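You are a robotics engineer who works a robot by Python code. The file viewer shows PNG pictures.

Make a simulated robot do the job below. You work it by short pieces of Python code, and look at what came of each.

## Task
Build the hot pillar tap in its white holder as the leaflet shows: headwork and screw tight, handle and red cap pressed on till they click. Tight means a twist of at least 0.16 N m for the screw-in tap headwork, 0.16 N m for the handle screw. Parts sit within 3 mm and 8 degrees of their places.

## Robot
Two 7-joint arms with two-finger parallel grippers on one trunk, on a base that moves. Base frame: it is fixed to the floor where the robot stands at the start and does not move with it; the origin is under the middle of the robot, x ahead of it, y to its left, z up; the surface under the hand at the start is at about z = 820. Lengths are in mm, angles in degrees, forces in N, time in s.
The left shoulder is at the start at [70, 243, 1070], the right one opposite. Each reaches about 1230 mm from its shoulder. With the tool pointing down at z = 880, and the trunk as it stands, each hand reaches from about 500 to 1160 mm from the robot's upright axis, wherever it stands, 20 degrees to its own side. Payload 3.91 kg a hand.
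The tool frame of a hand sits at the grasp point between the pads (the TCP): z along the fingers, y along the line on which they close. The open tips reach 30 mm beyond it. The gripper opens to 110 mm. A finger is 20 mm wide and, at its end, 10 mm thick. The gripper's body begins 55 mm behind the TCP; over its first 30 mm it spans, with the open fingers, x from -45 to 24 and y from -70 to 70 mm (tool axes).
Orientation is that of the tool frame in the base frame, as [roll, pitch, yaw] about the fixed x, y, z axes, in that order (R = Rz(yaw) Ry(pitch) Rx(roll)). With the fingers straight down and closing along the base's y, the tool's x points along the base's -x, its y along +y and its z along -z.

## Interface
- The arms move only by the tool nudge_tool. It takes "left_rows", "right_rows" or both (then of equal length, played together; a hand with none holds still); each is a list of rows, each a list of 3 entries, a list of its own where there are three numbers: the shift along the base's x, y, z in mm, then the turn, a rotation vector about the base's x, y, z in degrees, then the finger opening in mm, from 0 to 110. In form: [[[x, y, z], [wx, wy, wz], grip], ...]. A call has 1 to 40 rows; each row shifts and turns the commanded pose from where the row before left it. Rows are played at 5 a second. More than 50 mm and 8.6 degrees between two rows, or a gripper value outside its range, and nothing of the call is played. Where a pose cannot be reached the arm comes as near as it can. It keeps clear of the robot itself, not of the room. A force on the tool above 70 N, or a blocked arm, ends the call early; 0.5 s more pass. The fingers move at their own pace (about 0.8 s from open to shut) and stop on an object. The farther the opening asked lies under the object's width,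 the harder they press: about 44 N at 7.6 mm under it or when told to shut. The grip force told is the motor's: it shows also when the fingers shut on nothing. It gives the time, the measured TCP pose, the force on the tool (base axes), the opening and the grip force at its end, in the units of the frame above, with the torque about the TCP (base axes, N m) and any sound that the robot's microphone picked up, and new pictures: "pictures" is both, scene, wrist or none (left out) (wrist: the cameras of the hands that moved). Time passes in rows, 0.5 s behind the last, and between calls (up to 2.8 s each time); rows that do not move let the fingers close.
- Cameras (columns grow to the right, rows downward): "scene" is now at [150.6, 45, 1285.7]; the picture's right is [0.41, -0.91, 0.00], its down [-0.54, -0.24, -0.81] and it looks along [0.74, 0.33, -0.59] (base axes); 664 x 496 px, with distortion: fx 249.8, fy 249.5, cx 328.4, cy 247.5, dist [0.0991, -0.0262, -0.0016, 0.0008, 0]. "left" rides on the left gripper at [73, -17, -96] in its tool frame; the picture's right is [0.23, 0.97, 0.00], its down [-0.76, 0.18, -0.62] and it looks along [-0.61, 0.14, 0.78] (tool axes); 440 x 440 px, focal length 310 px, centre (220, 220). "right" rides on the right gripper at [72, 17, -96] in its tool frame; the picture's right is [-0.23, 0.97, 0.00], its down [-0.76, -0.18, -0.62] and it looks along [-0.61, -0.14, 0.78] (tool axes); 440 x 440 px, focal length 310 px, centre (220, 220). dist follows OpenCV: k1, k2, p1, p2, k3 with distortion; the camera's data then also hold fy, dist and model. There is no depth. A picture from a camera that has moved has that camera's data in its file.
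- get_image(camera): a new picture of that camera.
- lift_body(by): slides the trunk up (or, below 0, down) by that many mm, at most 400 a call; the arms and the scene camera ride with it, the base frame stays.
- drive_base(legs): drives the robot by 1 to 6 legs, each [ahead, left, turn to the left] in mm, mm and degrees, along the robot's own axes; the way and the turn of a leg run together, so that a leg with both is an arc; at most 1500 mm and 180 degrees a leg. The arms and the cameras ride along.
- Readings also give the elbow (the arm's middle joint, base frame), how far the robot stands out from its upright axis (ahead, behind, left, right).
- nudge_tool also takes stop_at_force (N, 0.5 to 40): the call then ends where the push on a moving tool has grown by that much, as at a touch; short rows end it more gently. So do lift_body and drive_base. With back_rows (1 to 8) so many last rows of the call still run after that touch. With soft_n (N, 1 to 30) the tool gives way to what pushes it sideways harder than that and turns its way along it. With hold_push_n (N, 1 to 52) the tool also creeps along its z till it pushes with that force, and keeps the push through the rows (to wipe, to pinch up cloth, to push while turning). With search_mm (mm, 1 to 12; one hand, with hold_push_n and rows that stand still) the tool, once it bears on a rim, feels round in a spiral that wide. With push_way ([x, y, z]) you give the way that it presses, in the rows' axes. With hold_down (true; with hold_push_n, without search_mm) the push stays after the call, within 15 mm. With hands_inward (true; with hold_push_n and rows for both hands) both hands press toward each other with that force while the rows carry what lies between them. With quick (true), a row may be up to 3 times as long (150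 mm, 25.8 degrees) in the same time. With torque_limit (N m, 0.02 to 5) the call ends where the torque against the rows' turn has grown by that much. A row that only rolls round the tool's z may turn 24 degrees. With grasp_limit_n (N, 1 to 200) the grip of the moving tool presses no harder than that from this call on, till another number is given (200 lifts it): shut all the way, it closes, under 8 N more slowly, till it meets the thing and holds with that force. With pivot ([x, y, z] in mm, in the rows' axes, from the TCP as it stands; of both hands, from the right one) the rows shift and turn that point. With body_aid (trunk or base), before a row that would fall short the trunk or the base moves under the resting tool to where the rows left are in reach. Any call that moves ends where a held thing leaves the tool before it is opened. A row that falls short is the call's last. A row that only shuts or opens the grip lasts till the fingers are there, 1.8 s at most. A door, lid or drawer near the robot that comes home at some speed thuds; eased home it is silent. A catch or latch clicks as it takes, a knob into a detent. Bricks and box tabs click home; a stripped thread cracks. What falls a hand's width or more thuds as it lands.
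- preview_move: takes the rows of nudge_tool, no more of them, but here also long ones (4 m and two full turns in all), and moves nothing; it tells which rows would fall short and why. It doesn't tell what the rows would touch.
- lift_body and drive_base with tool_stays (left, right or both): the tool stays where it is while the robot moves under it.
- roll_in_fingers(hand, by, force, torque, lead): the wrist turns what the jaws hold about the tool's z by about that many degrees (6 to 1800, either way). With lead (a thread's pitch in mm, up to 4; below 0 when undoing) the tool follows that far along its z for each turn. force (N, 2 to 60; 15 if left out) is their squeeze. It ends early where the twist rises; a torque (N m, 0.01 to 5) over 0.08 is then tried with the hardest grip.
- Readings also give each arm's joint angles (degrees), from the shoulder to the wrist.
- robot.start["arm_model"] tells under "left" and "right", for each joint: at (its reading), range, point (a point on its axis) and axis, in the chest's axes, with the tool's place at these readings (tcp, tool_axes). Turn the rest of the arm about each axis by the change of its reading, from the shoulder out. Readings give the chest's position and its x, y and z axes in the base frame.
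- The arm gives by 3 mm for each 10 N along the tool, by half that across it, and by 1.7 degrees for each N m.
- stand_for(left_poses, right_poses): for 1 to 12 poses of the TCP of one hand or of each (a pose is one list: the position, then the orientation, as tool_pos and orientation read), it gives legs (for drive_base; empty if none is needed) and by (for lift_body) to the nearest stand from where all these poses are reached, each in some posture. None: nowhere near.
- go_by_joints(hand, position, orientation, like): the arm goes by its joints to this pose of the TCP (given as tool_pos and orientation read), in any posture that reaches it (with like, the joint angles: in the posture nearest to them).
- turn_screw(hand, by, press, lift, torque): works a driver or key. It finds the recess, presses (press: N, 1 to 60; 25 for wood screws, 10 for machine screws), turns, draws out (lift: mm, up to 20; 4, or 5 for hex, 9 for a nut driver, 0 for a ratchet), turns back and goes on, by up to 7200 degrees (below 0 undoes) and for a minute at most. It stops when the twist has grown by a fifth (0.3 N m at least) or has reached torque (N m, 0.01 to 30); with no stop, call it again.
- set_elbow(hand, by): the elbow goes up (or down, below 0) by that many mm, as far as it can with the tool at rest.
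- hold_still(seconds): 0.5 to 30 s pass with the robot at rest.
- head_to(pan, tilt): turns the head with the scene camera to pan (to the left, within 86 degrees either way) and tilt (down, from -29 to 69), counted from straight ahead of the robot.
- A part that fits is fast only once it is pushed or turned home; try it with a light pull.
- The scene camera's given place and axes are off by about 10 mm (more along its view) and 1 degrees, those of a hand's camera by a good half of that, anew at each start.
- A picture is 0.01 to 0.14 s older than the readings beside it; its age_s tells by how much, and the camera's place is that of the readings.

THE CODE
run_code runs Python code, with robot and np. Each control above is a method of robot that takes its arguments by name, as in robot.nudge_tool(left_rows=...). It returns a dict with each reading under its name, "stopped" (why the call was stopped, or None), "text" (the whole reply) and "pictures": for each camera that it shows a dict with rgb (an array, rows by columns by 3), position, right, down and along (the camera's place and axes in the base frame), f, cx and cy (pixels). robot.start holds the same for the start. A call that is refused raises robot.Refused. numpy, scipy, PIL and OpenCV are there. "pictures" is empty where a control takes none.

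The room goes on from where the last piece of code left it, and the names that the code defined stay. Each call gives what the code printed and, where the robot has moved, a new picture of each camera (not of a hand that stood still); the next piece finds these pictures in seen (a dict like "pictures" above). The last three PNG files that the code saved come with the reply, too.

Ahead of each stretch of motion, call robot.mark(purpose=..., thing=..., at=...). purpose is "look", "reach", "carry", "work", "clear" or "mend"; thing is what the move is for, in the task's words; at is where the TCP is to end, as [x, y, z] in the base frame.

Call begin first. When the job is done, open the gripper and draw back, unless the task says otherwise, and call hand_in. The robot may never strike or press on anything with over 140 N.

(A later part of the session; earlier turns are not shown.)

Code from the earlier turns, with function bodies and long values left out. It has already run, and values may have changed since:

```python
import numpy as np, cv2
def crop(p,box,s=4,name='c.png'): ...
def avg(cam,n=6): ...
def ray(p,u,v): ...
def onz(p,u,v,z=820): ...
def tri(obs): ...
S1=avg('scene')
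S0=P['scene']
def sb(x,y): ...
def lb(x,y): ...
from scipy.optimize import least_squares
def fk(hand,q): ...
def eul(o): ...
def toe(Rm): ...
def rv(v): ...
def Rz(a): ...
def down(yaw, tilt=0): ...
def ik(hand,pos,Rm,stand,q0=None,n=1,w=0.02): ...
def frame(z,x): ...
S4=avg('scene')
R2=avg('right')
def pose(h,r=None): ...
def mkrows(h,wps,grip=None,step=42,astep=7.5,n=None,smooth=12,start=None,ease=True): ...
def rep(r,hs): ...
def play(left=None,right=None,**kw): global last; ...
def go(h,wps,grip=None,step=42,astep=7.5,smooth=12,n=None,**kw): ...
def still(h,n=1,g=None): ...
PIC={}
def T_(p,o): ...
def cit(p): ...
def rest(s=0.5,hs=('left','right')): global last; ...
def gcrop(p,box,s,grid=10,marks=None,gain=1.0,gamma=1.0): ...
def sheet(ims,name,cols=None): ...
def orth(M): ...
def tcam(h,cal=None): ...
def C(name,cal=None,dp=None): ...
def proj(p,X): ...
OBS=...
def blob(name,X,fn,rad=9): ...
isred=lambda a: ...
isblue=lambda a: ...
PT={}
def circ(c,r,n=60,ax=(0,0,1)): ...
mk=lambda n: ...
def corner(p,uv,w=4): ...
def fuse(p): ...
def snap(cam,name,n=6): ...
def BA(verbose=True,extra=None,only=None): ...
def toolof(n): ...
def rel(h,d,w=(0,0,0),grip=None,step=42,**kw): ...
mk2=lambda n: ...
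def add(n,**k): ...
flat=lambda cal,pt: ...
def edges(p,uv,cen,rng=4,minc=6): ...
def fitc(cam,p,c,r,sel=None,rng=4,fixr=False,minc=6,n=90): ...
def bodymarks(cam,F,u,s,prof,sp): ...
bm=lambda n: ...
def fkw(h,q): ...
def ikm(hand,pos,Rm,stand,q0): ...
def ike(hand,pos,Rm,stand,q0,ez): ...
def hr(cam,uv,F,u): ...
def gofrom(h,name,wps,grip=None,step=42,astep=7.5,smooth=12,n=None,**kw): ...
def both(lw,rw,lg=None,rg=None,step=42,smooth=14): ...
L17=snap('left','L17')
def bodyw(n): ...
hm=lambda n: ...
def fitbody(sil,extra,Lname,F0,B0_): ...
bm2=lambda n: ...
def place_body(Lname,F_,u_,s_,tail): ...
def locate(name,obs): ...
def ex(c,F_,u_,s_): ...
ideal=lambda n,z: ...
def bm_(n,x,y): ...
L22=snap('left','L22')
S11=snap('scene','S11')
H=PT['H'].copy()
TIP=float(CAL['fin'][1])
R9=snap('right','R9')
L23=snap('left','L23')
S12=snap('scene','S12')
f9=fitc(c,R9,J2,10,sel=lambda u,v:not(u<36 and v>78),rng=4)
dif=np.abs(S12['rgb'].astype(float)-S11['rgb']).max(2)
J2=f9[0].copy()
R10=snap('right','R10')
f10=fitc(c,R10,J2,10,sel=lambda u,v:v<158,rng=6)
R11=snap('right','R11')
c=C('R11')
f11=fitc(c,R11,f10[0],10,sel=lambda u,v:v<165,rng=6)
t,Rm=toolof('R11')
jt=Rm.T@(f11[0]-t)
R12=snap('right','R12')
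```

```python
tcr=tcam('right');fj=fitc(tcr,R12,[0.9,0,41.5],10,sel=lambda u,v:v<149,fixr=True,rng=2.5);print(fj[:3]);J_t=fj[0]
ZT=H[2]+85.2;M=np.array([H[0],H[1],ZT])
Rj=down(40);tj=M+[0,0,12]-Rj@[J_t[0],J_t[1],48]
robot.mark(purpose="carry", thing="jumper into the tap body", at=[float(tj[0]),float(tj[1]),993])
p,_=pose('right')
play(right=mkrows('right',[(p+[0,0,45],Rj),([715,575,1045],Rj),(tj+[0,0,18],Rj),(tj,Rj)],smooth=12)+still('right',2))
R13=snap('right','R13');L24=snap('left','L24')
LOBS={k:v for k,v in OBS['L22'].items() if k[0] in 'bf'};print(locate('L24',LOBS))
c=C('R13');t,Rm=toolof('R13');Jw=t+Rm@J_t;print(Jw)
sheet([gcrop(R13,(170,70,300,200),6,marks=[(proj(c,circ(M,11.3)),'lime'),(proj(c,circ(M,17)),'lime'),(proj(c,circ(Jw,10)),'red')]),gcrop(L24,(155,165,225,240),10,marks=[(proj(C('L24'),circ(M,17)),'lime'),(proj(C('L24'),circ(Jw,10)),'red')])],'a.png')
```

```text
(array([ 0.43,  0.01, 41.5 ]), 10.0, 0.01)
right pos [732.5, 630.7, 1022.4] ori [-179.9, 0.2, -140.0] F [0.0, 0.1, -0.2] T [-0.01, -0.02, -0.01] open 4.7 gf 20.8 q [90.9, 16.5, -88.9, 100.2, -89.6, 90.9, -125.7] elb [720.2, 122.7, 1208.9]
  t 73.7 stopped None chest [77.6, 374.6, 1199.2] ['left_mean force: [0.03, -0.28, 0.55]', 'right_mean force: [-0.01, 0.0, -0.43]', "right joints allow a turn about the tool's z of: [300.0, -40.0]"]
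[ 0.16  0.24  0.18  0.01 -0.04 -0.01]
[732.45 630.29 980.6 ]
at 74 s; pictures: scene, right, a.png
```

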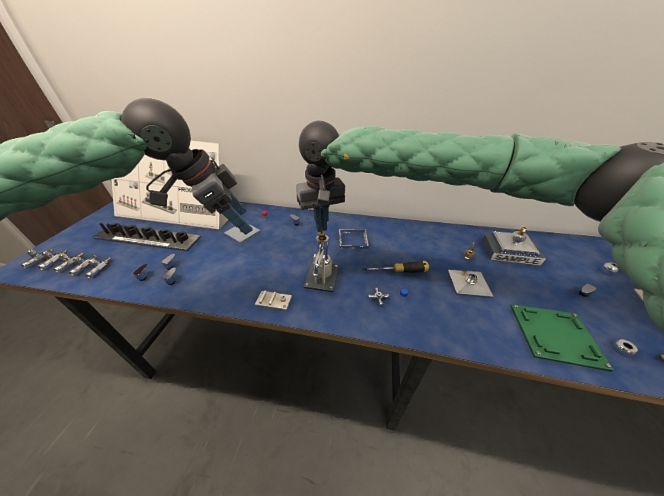

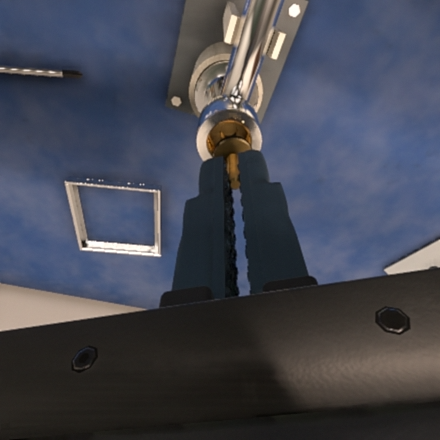

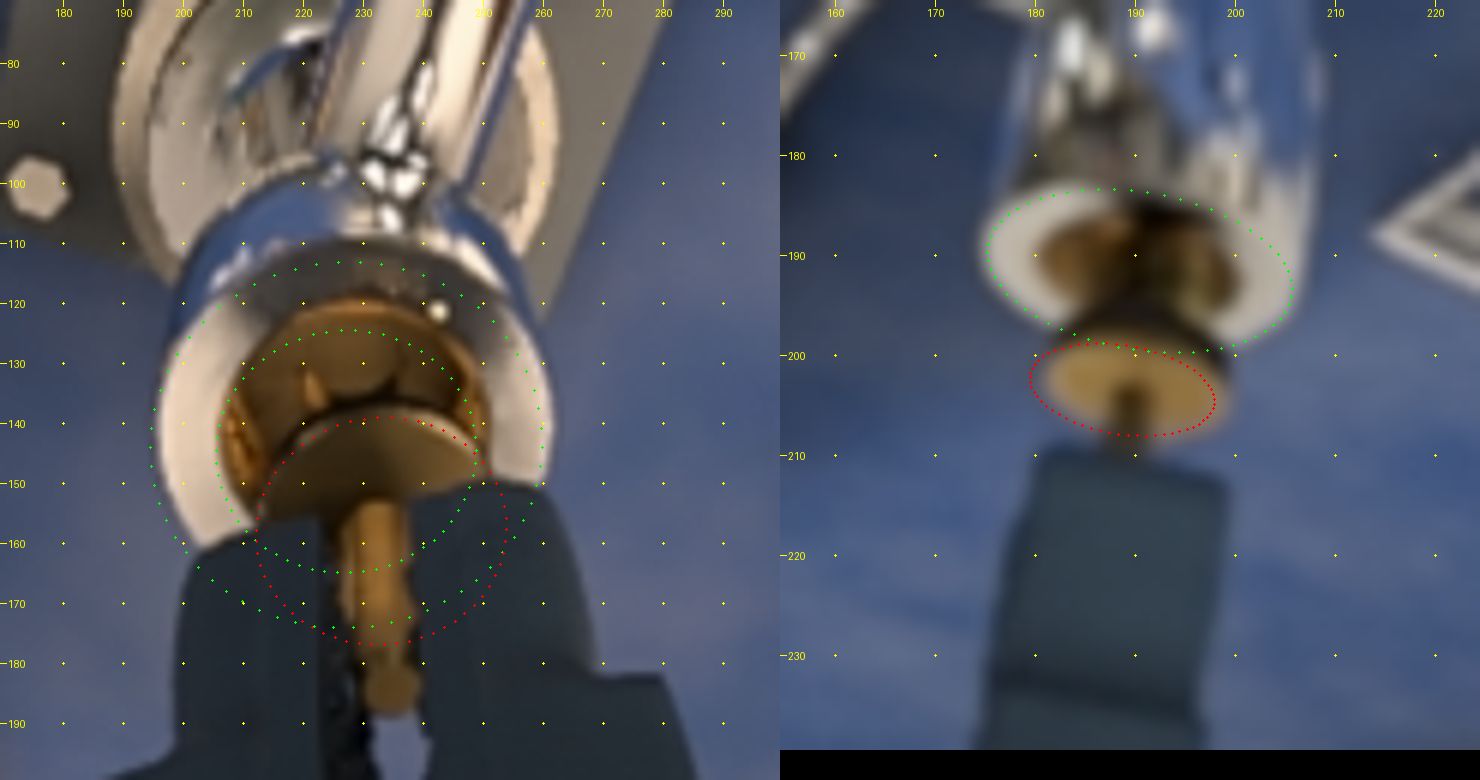

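```python
def bright(name,X,rad=8,thr=0.5):
    p=PIC[name];u,v=proj(C(name),X)[0]
    if not(rad+1<u<438-rad and rad+1<v<438-rad): return None
    from scipy.ndimage import label
    x0,y0=int(round(u))-rad,int(round(v))-rad
    a=p['rgb'][y0:y0+2*rad+1,x0:x0+2*rad+1].astype(float)[...,0]
    lo=np.percentile(a,25);hi=np.median(a[rad-1:rad+2,rad-1:rad+2]);m=a>lo+thr*(hi-lo)
    l,_=label(m);m=l==l[rad,rad];yy,xx=np.nonzero(m);return (x0+xx.mean(),y0+yy.mean())
ob={k:bright('R13',PT[k]) for k in ('b2','b4')};print(ob)
ob.update(f4=corner(R13,(64.5,181),3),f2=corner(R13,(161,256),3),f3=corner(R13,(79.5,250),3),f1=corner(R13,(160.5,190),3));print(ob,proj(C('R13'),[PT[k] for k in ob]))
ob={k:v for k,v in ob.items() if v}
print(locate('R13',ob))
c=C('R13');t,Rm=toolof('R13');Jw=t+Rm@J_t
fm=fitc(c,R13,M,17,sel=lambda u,v:v<148,rng=4);fi=fitc(c,R13,fm[0],11.5,sel=lambda u,v:v<146,rng=2.5);print(Jw,fm[:3],fi[:3])
uvm=proj(c,fm[0])[0];print(tri([(c,*uvm),(C('L24'),190.3,191.7)]),tri([(c,*proj(c,Jw)[0]),(C('L24'),190.0,203.2)]))
sheet([gcrop(R13,(50,0,320,270),4,marks=[(fm[3],'red'),(fi[3],'red'),(proj(c,[PT[k] for k in ob]),'lime')]+hm('R13'))],'a.png')
```

```text
{'b2': (np.float64(293.9380530973451), np.float64(10.088495575221238)), 'b4': (np.float64(175.73239436619718), np.float64(100.83098591549296))}
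{'b2': (np.float64(293.9380530973451), np.float64(10.088495575221238)), 'b4': (np.float64(175.73239436619718), np.float64(100.83098591549296)), 'f4': (64.2480697631836, 180.4594268798828), 'f2': (161.0113067626953, 255.90646362304688), 'f3': (80.72506713867188, 248.2662811279297), 'f1': (159.33750915527344, 189.51280212402344)} [[293.84  10.51]
 [175.36 101.63]
 [ 62.81 180.64]
 [160.38 257.23]
 [ 78.95 250.97]
 [159.78 190.18]]
[-0.36 -0.02  1.44 -0.04 -0.18 -0.06]
[732.22 630.23 982.04] (array([732.44, 628.41, 964.29]), 17.05, 0.09) (array([732.51, 628.55, 964.29]), 11.89, 0.1)
(array([732.92, 628.7 , 964.37]), [0.55, 0.55]) (array([733.41, 630.97, 979.66]), [0.14, 0.14])
at 74 s; pictures: a.png
```

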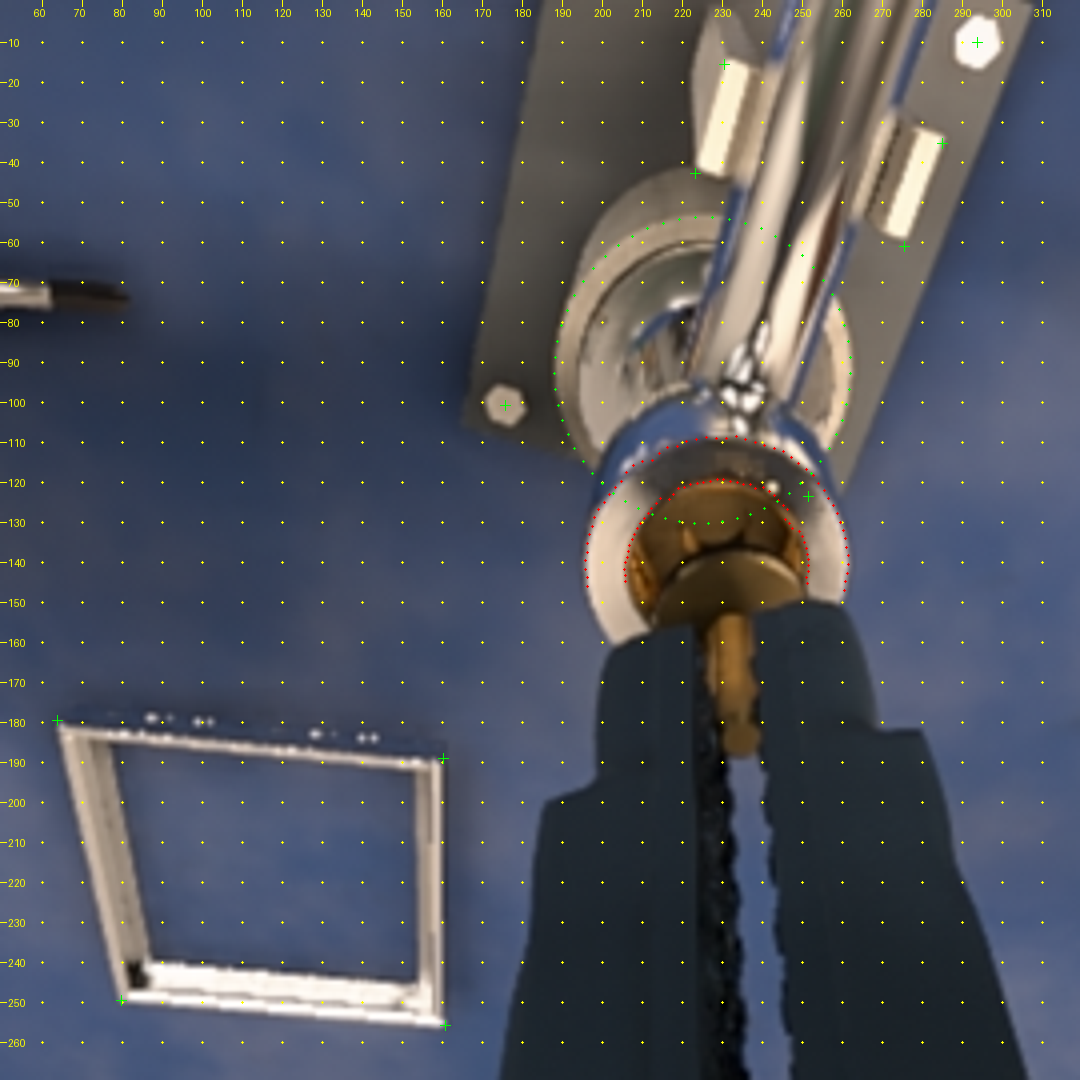

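```python
r=play(right=[[[-0.2,-2.1,-2],[0,0,0],0],[[0,0,-3],[0,0,0],0]]+[[[0,0,-2.5],[0,0,0],0]]*7+[[[0,0,-1.5],[0,0,0],0]]*6,stop_at_force=2.5)
R14=snap('right','R14');L25=snap('left','L25');locate('L25',LOBS)
print(toolof('R14')[0],'tips',toolof('R14')[0][2]-TIP)
sheet([gcrop(R14,(170,90,300,220),6),gcrop(L25,(155,155,225,230),10,marks=[(proj(C('L25'),circ(M,17)),'lime')])],'a.png')
```

```text
right pos [733.7, 627.0, 1012.5] ori [-179.9, 0.2, -140.0] F [0.6, 0.5, 0.9] T [0.01, -0.05, 0.01] open 4.7 gf 20.3 q [90.4, 17.0, -89.3, 100.5, -90.2, 90.3, -125.8] elb [722.7, 121.0, 1202.9]
  t 75.6 stopped stopped in row 7 (right hand): the force on the tool changed by as much as was asked; the commanded pose now lies on the row's line, as far along as the tool got chest [77.8, 374.3, 1199.2] ["right joints allow a turn about the tool's z of: [300.0, -40.0]", "stopped in row 7 (right hand): the force on the tool changed by as much as was asked; the commanded pose now lies on the row's line, as far along as the tool got"]
[ 734.21  626.7  1012.62] tips 984.461718145748
at 76 s; pictures: scene, right, a.png
```

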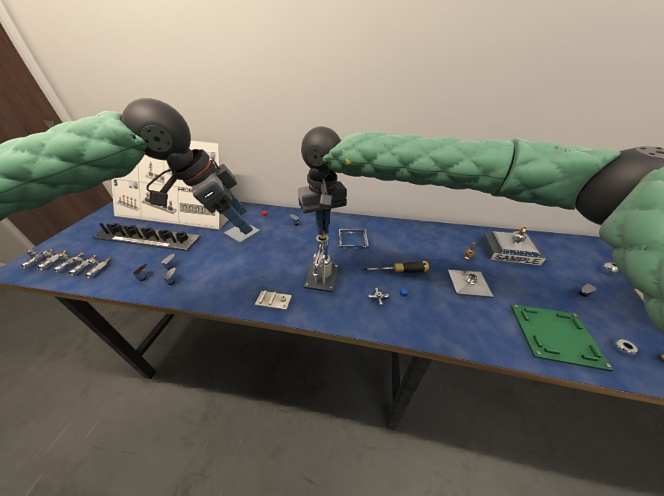

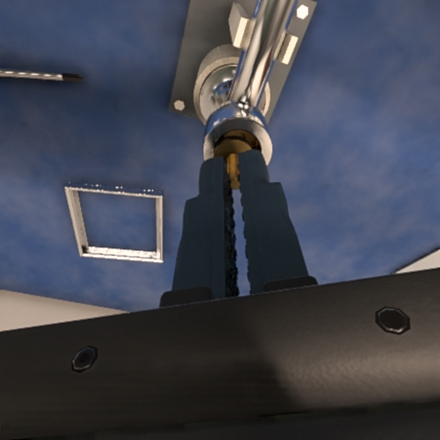

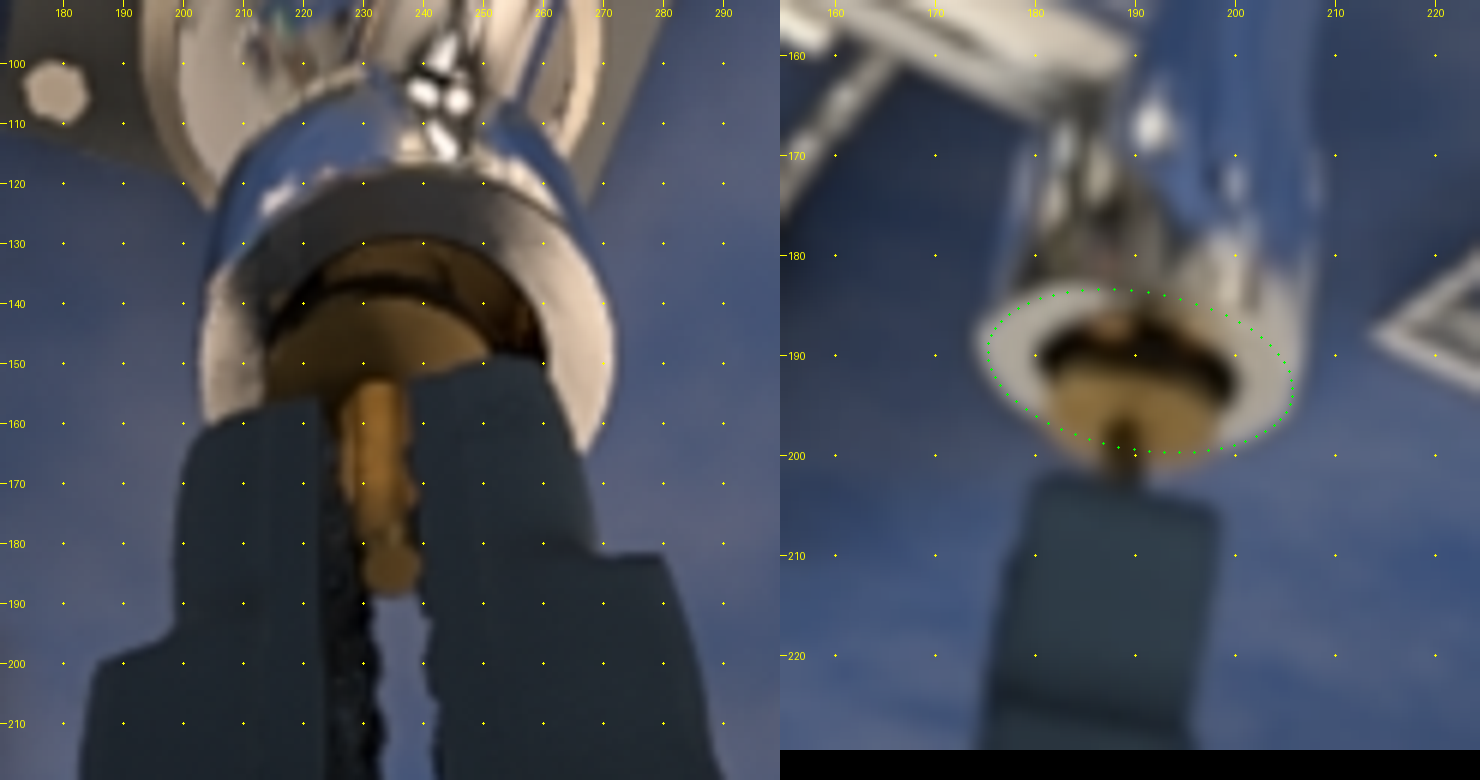

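```python
fm=fitc(tcr,R14,[0.5,2,48],17,sel=lambda u,v:v<155,rng=4);fi=fitc(tcr,R14,fm[0],11.8,sel=lambda u,v:v<146,rng=2.5);print(fm[:3],fi[:3])
t,Rm=toolof('R14');d=Rm@np.r_[(fm[0]+fi[0])[:2]/2-J_t[:2],0];print(d)
r=play(right=[[[d[0]/2,d[1]/2,0.8],[0,0,0],0],[[d[0]/2,d[1]/2,0],[0,0,0],0],[[0,0,-1],[0,0,0],0]]+[[[0,0,-2],[0,0,0],0]]*7+[[[0,0,-1.5],[0,0,0],0]]*5,stop_at_force=2.5)
R15=snap('right','R15');L26=snap('left','L26');locate('L26',LOBS)
print(toolof('R15')[0],'tips',toolof('R15')[0][2]-TIP)
sheet([gcrop(R15,(170,90,300,220),6),gcrop(L26,(155,155,225,230),10,marks=[(proj(C('L26'),circ(M,17)),'lime')])],'a.png')
```

```text
(array([ 0.89,  2.4 , 48.  ]), 16.93, 0.15) (array([ 0.87,  2.44, 48.  ]), 11.51, 0.1)
[-1.89  1.56 -0.  ]
right pos [732.3, 628.8, 996.5] ori [-179.9, 0.2, -140.0] F [0.5, 0.2, 1.7] T [0.02, 0.03, 0.0] open 4.7 gf 21.1 q [89.5, 16.8, -90.0, 100.6, -91.2, 89.6, -125.5] elb [723.4, 121.0, 1193.2]
  t 78.6 stopped stopped in row 13 (right hand): the force on the tool changed by as much as was asked; the commanded pose now lies on the row's line, as far along as the tool got chest [77.6, 374.3, 1199.2] ["right joints allow a turn about the tool's z of: [300.0, -40.0]", "stopped in row 13 (right hand): the force on the tool changed by as much as was asked; the commanded pose now lies on the row's line, as far along as the tool got"]
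[731.84 628.62 996.25] tips 968.099755636304
at 79 s; pictures: scene, right, a.png
```

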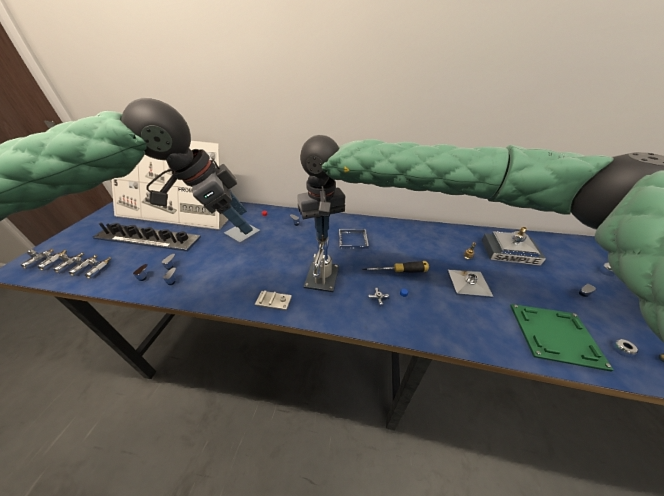

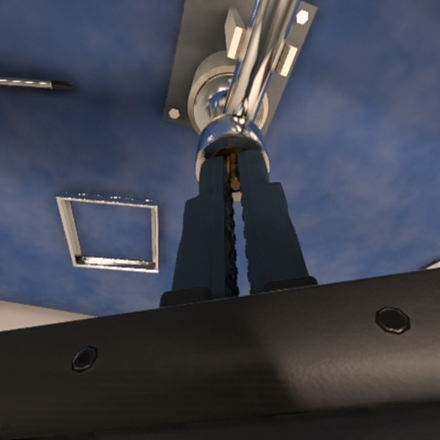

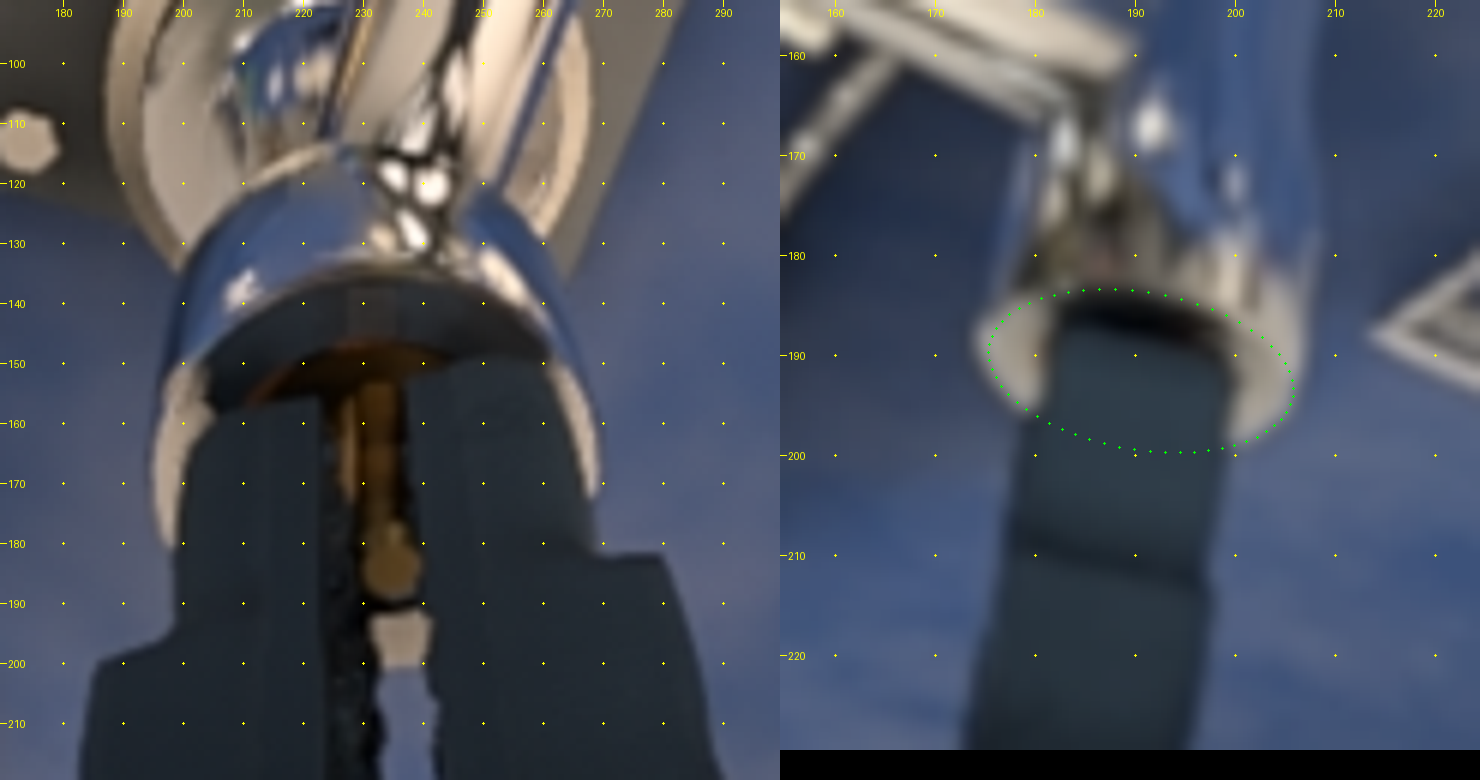

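```python
robot.mark(purpose="clear", thing="jumper", at=[735,620,1050])
play(right=still('right',1,24)+[[[0,0,14],[0,0,0],24],[[0,0,22],[0,0,0],44],[[3,-8,16],[0,0,0],44]])
R16=snap('right','R16');L27=snap('left','L27');locate('L27',LOBS)
sheet([gcrop(R16,(170,60,320,200),5),gcrop(L27,(155,155,225,230),10,marks=[(proj(C('L27'),circ(M,17)),'lime')])],'a.png')
sheet([gcrop(R2,(48,138,88,178),10),gcrop(L22,(112,218,152,258),10),gcrop(S4,(450,232,490,272),10),gcrop(L17,(330,15,385,100),6),gcrop(S0,(360,192,400,232),10),gcrop(S1,(228,222,268,262),10)],'b.png',3)
```

```text
right pos [734.2, 622.4, 1049.5] ori [-179.9, 0.1, -140.0] F [-0.4, 0.1, -0.5] T [0.03, 0.0, 0.04] open 43.8 gf 0.0 q [92.2, 17.4, -87.5, 100.7, -87.9, 92.5, -125.9] elb [719.1, 115.5, 1223.5]
  t 80.0 stopped None chest [77.2, 372.4, 1198.7] ["right joints allow a turn about the tool's z of: [300.0, -40.0]"]
at 80 s; pictures: scene, right, a.png, b.png
```

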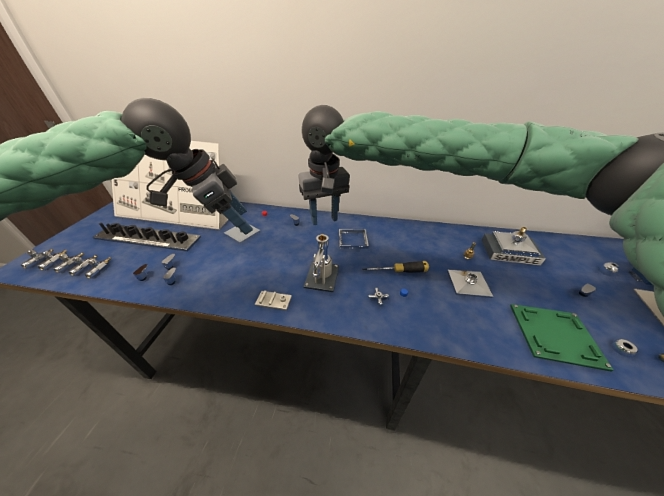

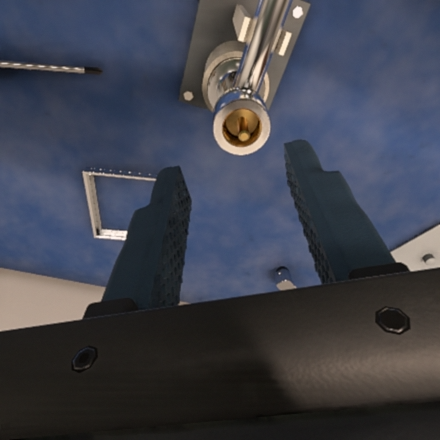

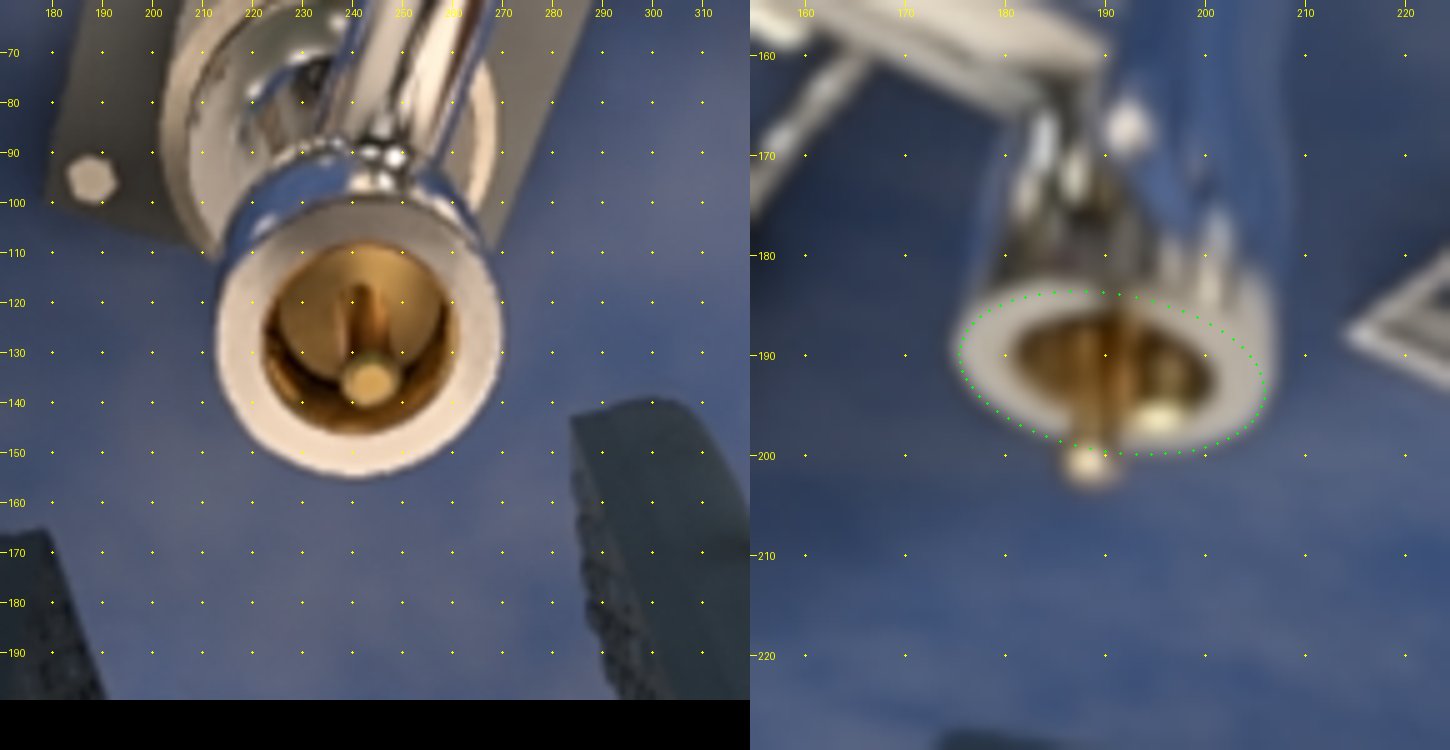

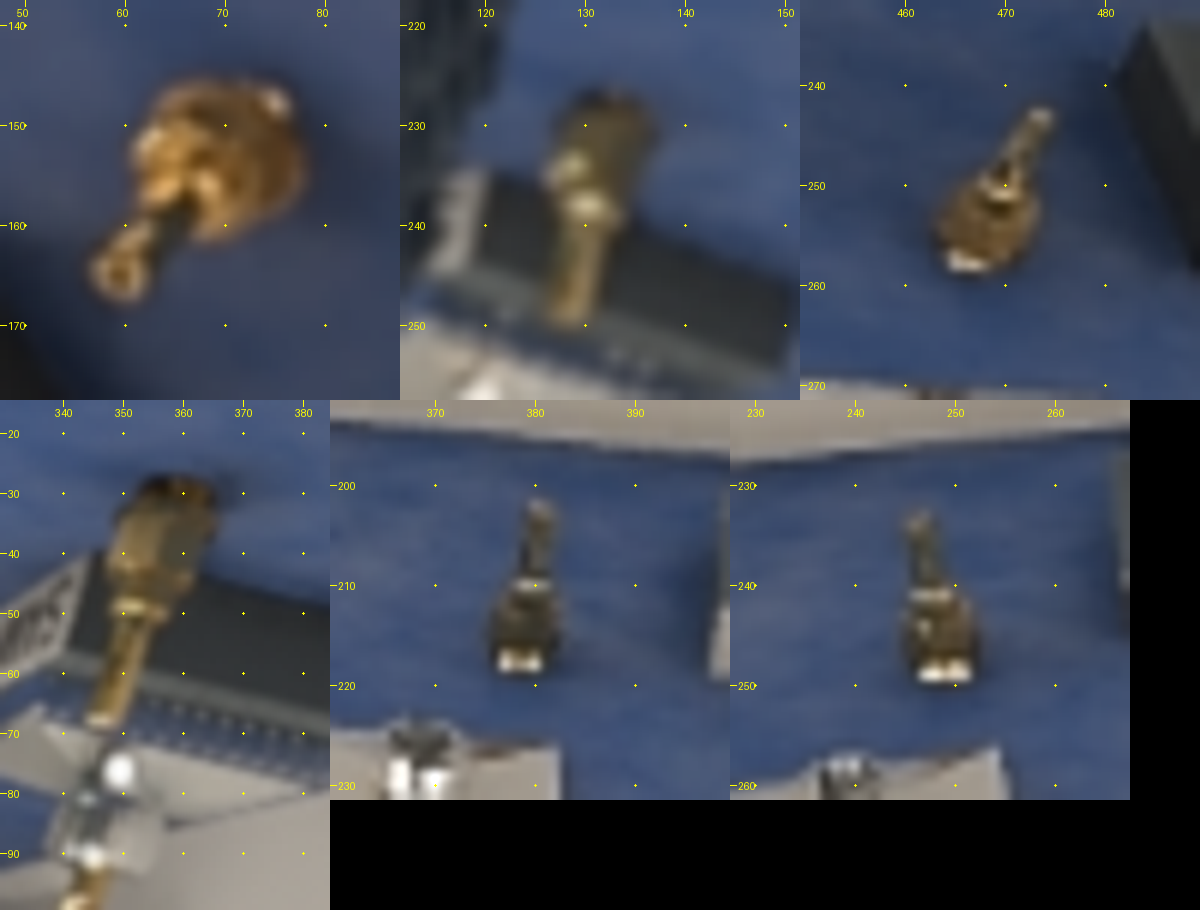

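```python
c=C('R16');ob={k:bright('R16',PT[k]) for k in ('b2','b4')};ob['f4']=corner(R16,(82,171),3);print(locate('R16',ob));c=C('R16')
fm=fitc(c,R16,[732.6,628.6,ZT],17,rng=4);print(fm[:3],tri([(c,*proj(c,fm[0])[0]),(C('L27'),190.7,191.8)]),tri([(c,243.6,136.5),(C('L27'),188.4,200.9)]))
K,e=tri([(C('R2'),59.5,164.7),(C('L22'),128.3,249.3),(C('S4'),473.4,243),(C('L17'),346.8,68.2),(C('S0'),380.5,202),(C('S1'),246.5,233.6)]);print(K,e)
for uv in [(353,28),(365,30),(349.5,33),(366,36.5),(347,43),(362.5,45.5),(348.5,47),(358,50.5),(349.3,52),(354.5,53),(344,67.5),(349.6,69)]: print(uv,hr(C('L17'),uv,np.array([K[0],K[1],820.5]),np.array([0,0,1.])))
print('sample',[onz(C('R0'),x/3,y/3,850) for x,y in [(783,692),(1037,617),(1063,752),(833,812)]])
robot.mark(purpose="reach", thing="screw-in tap headwork", at=[float(K[0]),float(K[1]),862])
rows=mkrows('right',[([790,520,1050],down(33)),([K[0]-25,K[1]+25,975],down(15)),([K[0]-20,K[1]-3,945],down(15))],grip=44)
print(robot.preview_move(right_rows=rows)['text'])
play(right=rows+still('right',2))
R17=snap('right','R17')
sheet([gcrop(R17,(180,90,300,210),10,marks=[(proj(C('R17'),[K,[K[0],K[1],820.5]]),'lime')])],'a.png')
```

```text
[-0.06 -0.22  0.49 -0.02 -0.   -0.11]
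(array([733.12, 628.24, 964.29]), 17.22, 0.16) (array([733.57, 628.54, 964.  ]), [0.39, 0.39]) (array([732.74, 628.71, 976.54]), [0.18, 0.18])
[977.5  211.   881.74] [1.59, 0.43, 0.89, 1.25, 1.82, 0.8]
(353, 28) [ 1.35 10.25]
(365, 30) [ 1.61 -8.61]
(349.5, 33) [ 9.06 13.16]
(366, 36.5) [ 10.39 -13.24]
(347, 43) [23.66 12.18]
(362.5, 45.5) [ 23.67 -12.46]
(348.5, 47) [28.96  7.95]
(358, 50.5) [31.71 -8.17]
(349.3, 52) [35.89  4.29]
(354.5, 53) [36.07 -4.12]
(344, 67.5) [59.7   4.83]
(349.6, 69) [60.42 -4.57]
sample [array([1013.47,    8.72,  850.  ]), array([992.35, 145.8 , 850.  ]), array([1096.13,  162.4 ,  850.  ]), array([1117.29,   24.83,  850.  ])]
every row is in reach
right pos [960.6, 208.0, 945.1] ori [179.8, 0.2, -165.2] F [-0.2, 0.1, -0.1] T [-0.02, -0.04, -0.02] open 43.8 gf 0.0 q [85.7, 49.9, -89.9, 92.3, -93.1, 86.3, -141.7] elb [622.6, -172.2, 1172.5]
  t 83.9 stopped None chest [77.2, 371.4, 1198.3] ['left_mean force: [0.14, -0.28, -0.23]', 'right_mean force: [-0.06, 0.26, -0.23]', "right joints allow a turn about the tool's z of: [310.0, -30.0]"]
at 84 s; pictures: scene, right, a.png
```

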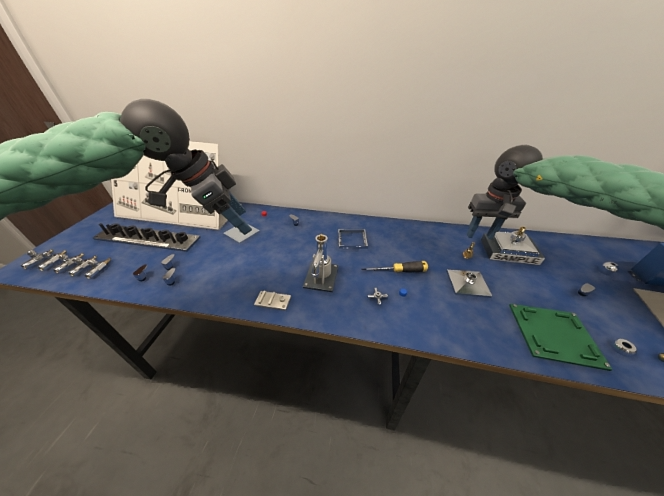

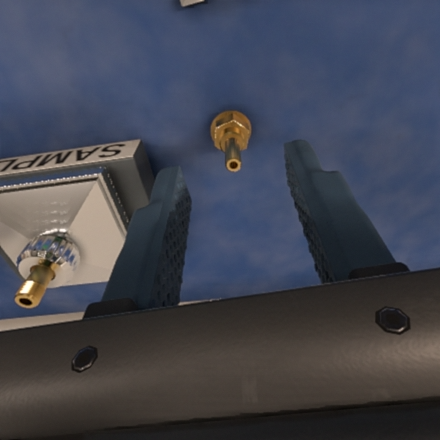

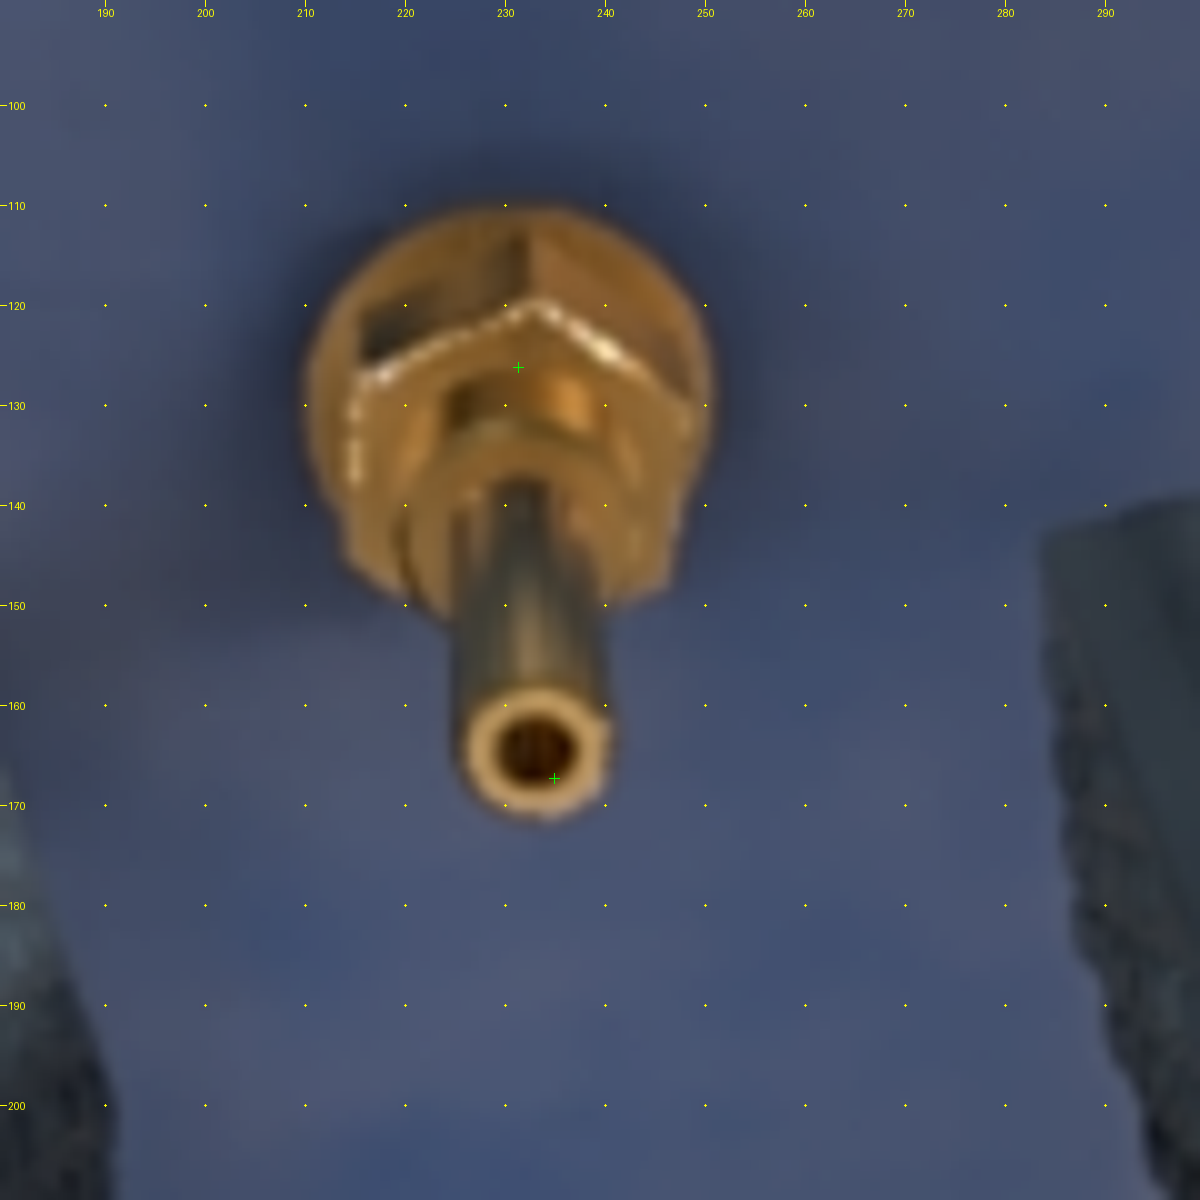

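```python
c=C('R17');K2=onz(c,233.2,164.6,881.3);ff=fitc(c,R17,[K2[0],K2[1],829.7],13,sel=lambda u,v:v<135);print(K2,ff[:3])
V=np.array([onz(c,*uv,844.3) for uv in [(233,119.6),(248.7,130.3),(246.5,148),(214,145),(214.8,127.6)]])
ang=np.radians([180,120,60,-60,-120])
so=least_squares(lambda x:(x[:2]+x[2]*np.c_[np.cos(ang+x[3]),np.sin(ang+x[3])]-V[:,:2]).ravel(),[K2[0],K2[1],12,0]);print(so.x[:3],np.degrees(so.x[3]),so.fun)
yk=float(np.degrees(so.x[3]));Kc=(K2[:2]+ff[0][:2]+so.x[:2])/3
CMD=np.array([K[0]-20,K[1]-3,945]);t,Rm=toolof('R17');print(t,CMD)
play(right=mkrows('right',[([Kc[0],Kc[1],925],down(yk)),([Kc[0],Kc[1],885],down(yk))],grip=38,step=20,smooth=5,start=((t+CMD)/2,Rm))+still('right',2,38))
R18=snap('right','R18');c=C('R18');t,Rm=toolof('R18')
ff=fitc(c,R18,[Kc[0],Kc[1],829.7],13,sel=lambda u,v:v<152,rng=6);print(ff[:3],t,Rm.T@(ff[0]-t))
sheet([gcrop(R18,(170,105,300,235),8,marks=[(ff[3],'red'),(proj(c,[[Kc[0],Kc[1],881.3]]),'lime')])],'a.png')
```

```text
[976.   209.92 881.3 ] (array([977.04, 210.  , 829.7 ]), 14.29, 0.0)
[976.15 209.9   12.57] -2.863722915448362 [-0.2   0.05 -0.12 -0.02  0.   -0.29  0.4  -0.05 -0.09  0.32]
[960.99 208.01 945.74] [957.5 208.  945. ]
right pos [973.5, 210.3, 884.4] ori [-180.0, -0.1, 177.2] F [-0.5, -0.2, 0.1] T [0.01, 0.0, 0.02] open 38.1 gf 0.0 q [82.8, 48.1, -91.9, 88.8, -94.8, 82.5, -125.5] elb [627.1, -159.7, 1149.7]
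  t 85.8 stopped None chest [77.1, 372.0, 1198.9] ['left_mean force: [-0.12, -0.06, -0.29]', 'right_mean force: [-0.04, -0.13, -0.42]', "right joints allow a turn about the tool's z of: [300.0, -40.0]"]
(array([977.3, 210.7, 829.7]), 14.37, 0.01) [974.25 210.47 884.34] [-3.2   0.36 54.63]
at 86 s; pictures: scene, right, a.png
```

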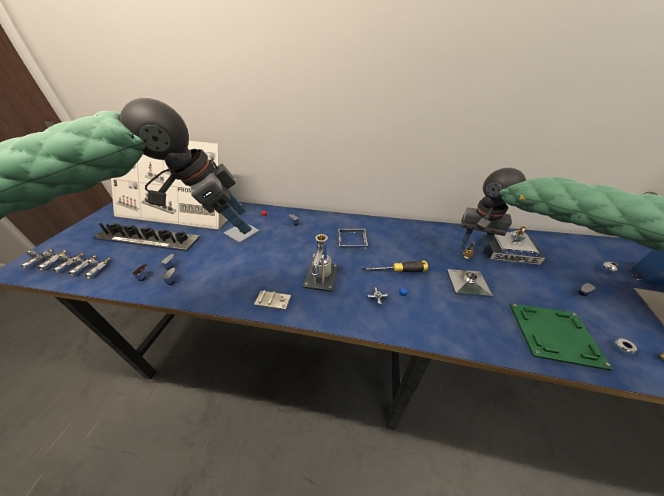

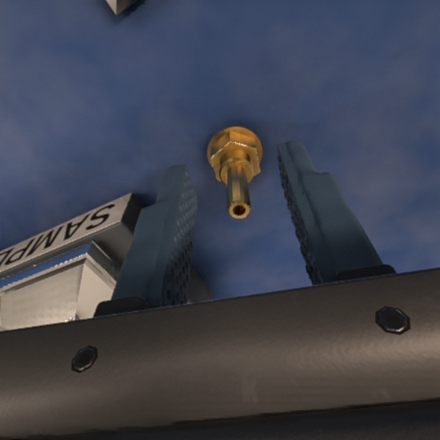

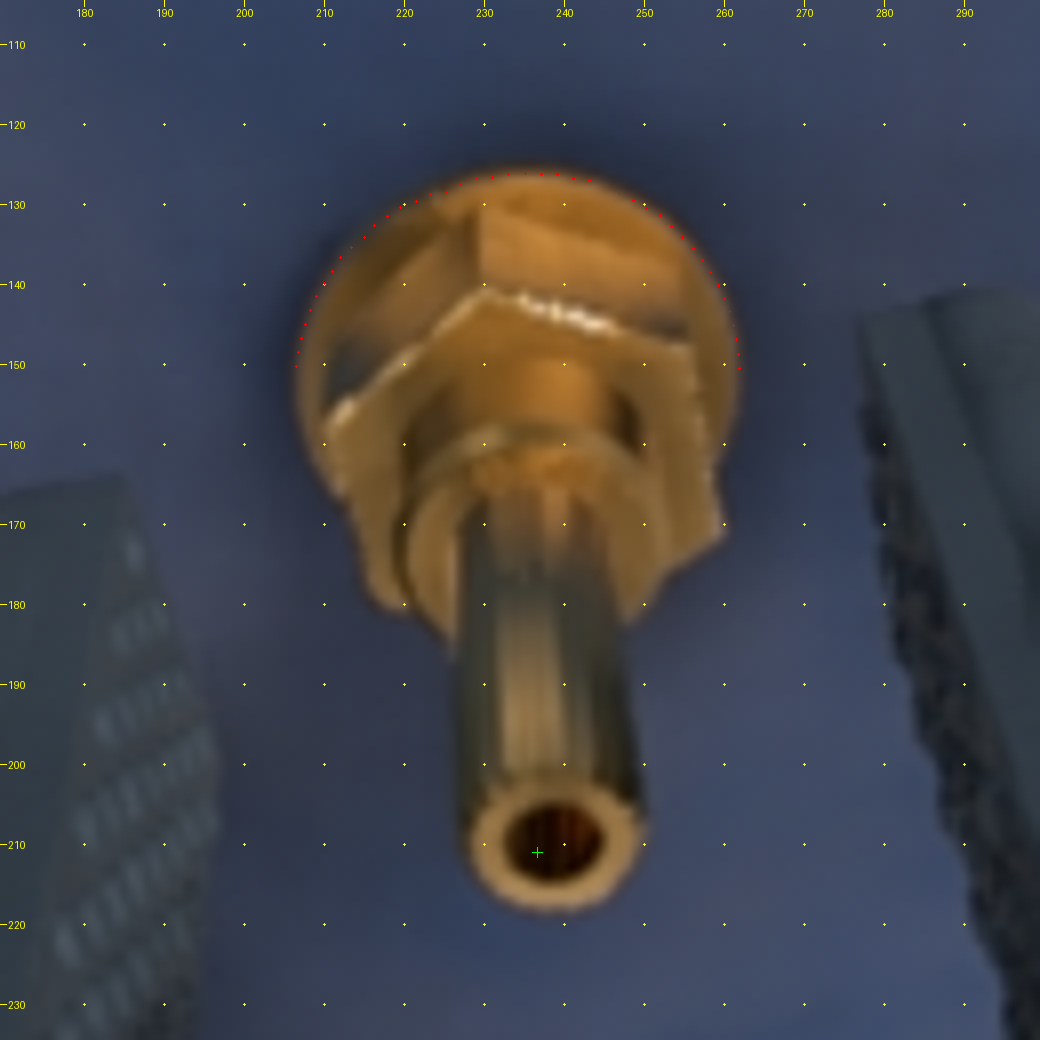

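```python
print(tri([(C('R17'),233.2,164.6),(C('R18'),238.8,209.8)]),tri([(C('R17'),233,119.6),(C('R18'),230.3,140.6)]))
K3=onz(c,238.8,209.8,881.0);print(K3,Rm.T@(K3-t))
vx=K3+Rz(yk)@[-12.6,0,0]
for uv in [(229.5,130),(230.3,140.6)]: print(hr(c,uv,np.array([vx[0],vx[1],0]),np.array([0,0,1.])))
d=np.array([K3[0]-t[0],K3[1]-t[1],834+TIP-t[2]]);print(d)
r=play(right=[[[d[0]*0.7,d[1]*0.7,d[2]*0.4],[0,0,0],32],[[0,0,d[2]*0.35],[0,0,0],32],[[0,0,d[2]*0.25],[0,0,0],32]],stop_at_force=3)
R19=snap('right','R19');c=C('R19');t,Rm=toolof('R19')
sheet([gcrop(R19,(170,115,300,265),7,marks=[(proj(tcr,[[0,0,z] for z in (t[2]-881,t[2]-851,t[2]-844,t[2]-832)]),'lime')])],'a.png')
```

```text
(array([977.76, 210.33, 878.5 ]), [0.31, 0.31]) (array([966.77, 211.01, 836.83]), [0.22, 0.22])
[976.26 210.82 881.  ] [-2.    0.46  3.33]
[831.91  -0.22]
[844.4   -0.27]
[  2.01   0.36 -22.18]
right pos [976.8, 209.3, 863.0] ori [-179.9, -0.3, 177.2] F [0.0, 0.7, 0.6] T [0.03, 0.03, -0.02] open 31.1 gf 0.1 q [81.6, 47.6, -92.2, 87.8, -95.5, 81.3, -125.9] elb [630.2, -155.5, 1137.7]
  t 87.4 stopped None chest [77.2, 372.0, 1198.9] ["right joints allow a turn about the tool's z of: [300.0, -40.0]"]
at 87 s; pictures: scene, right, a.png
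```

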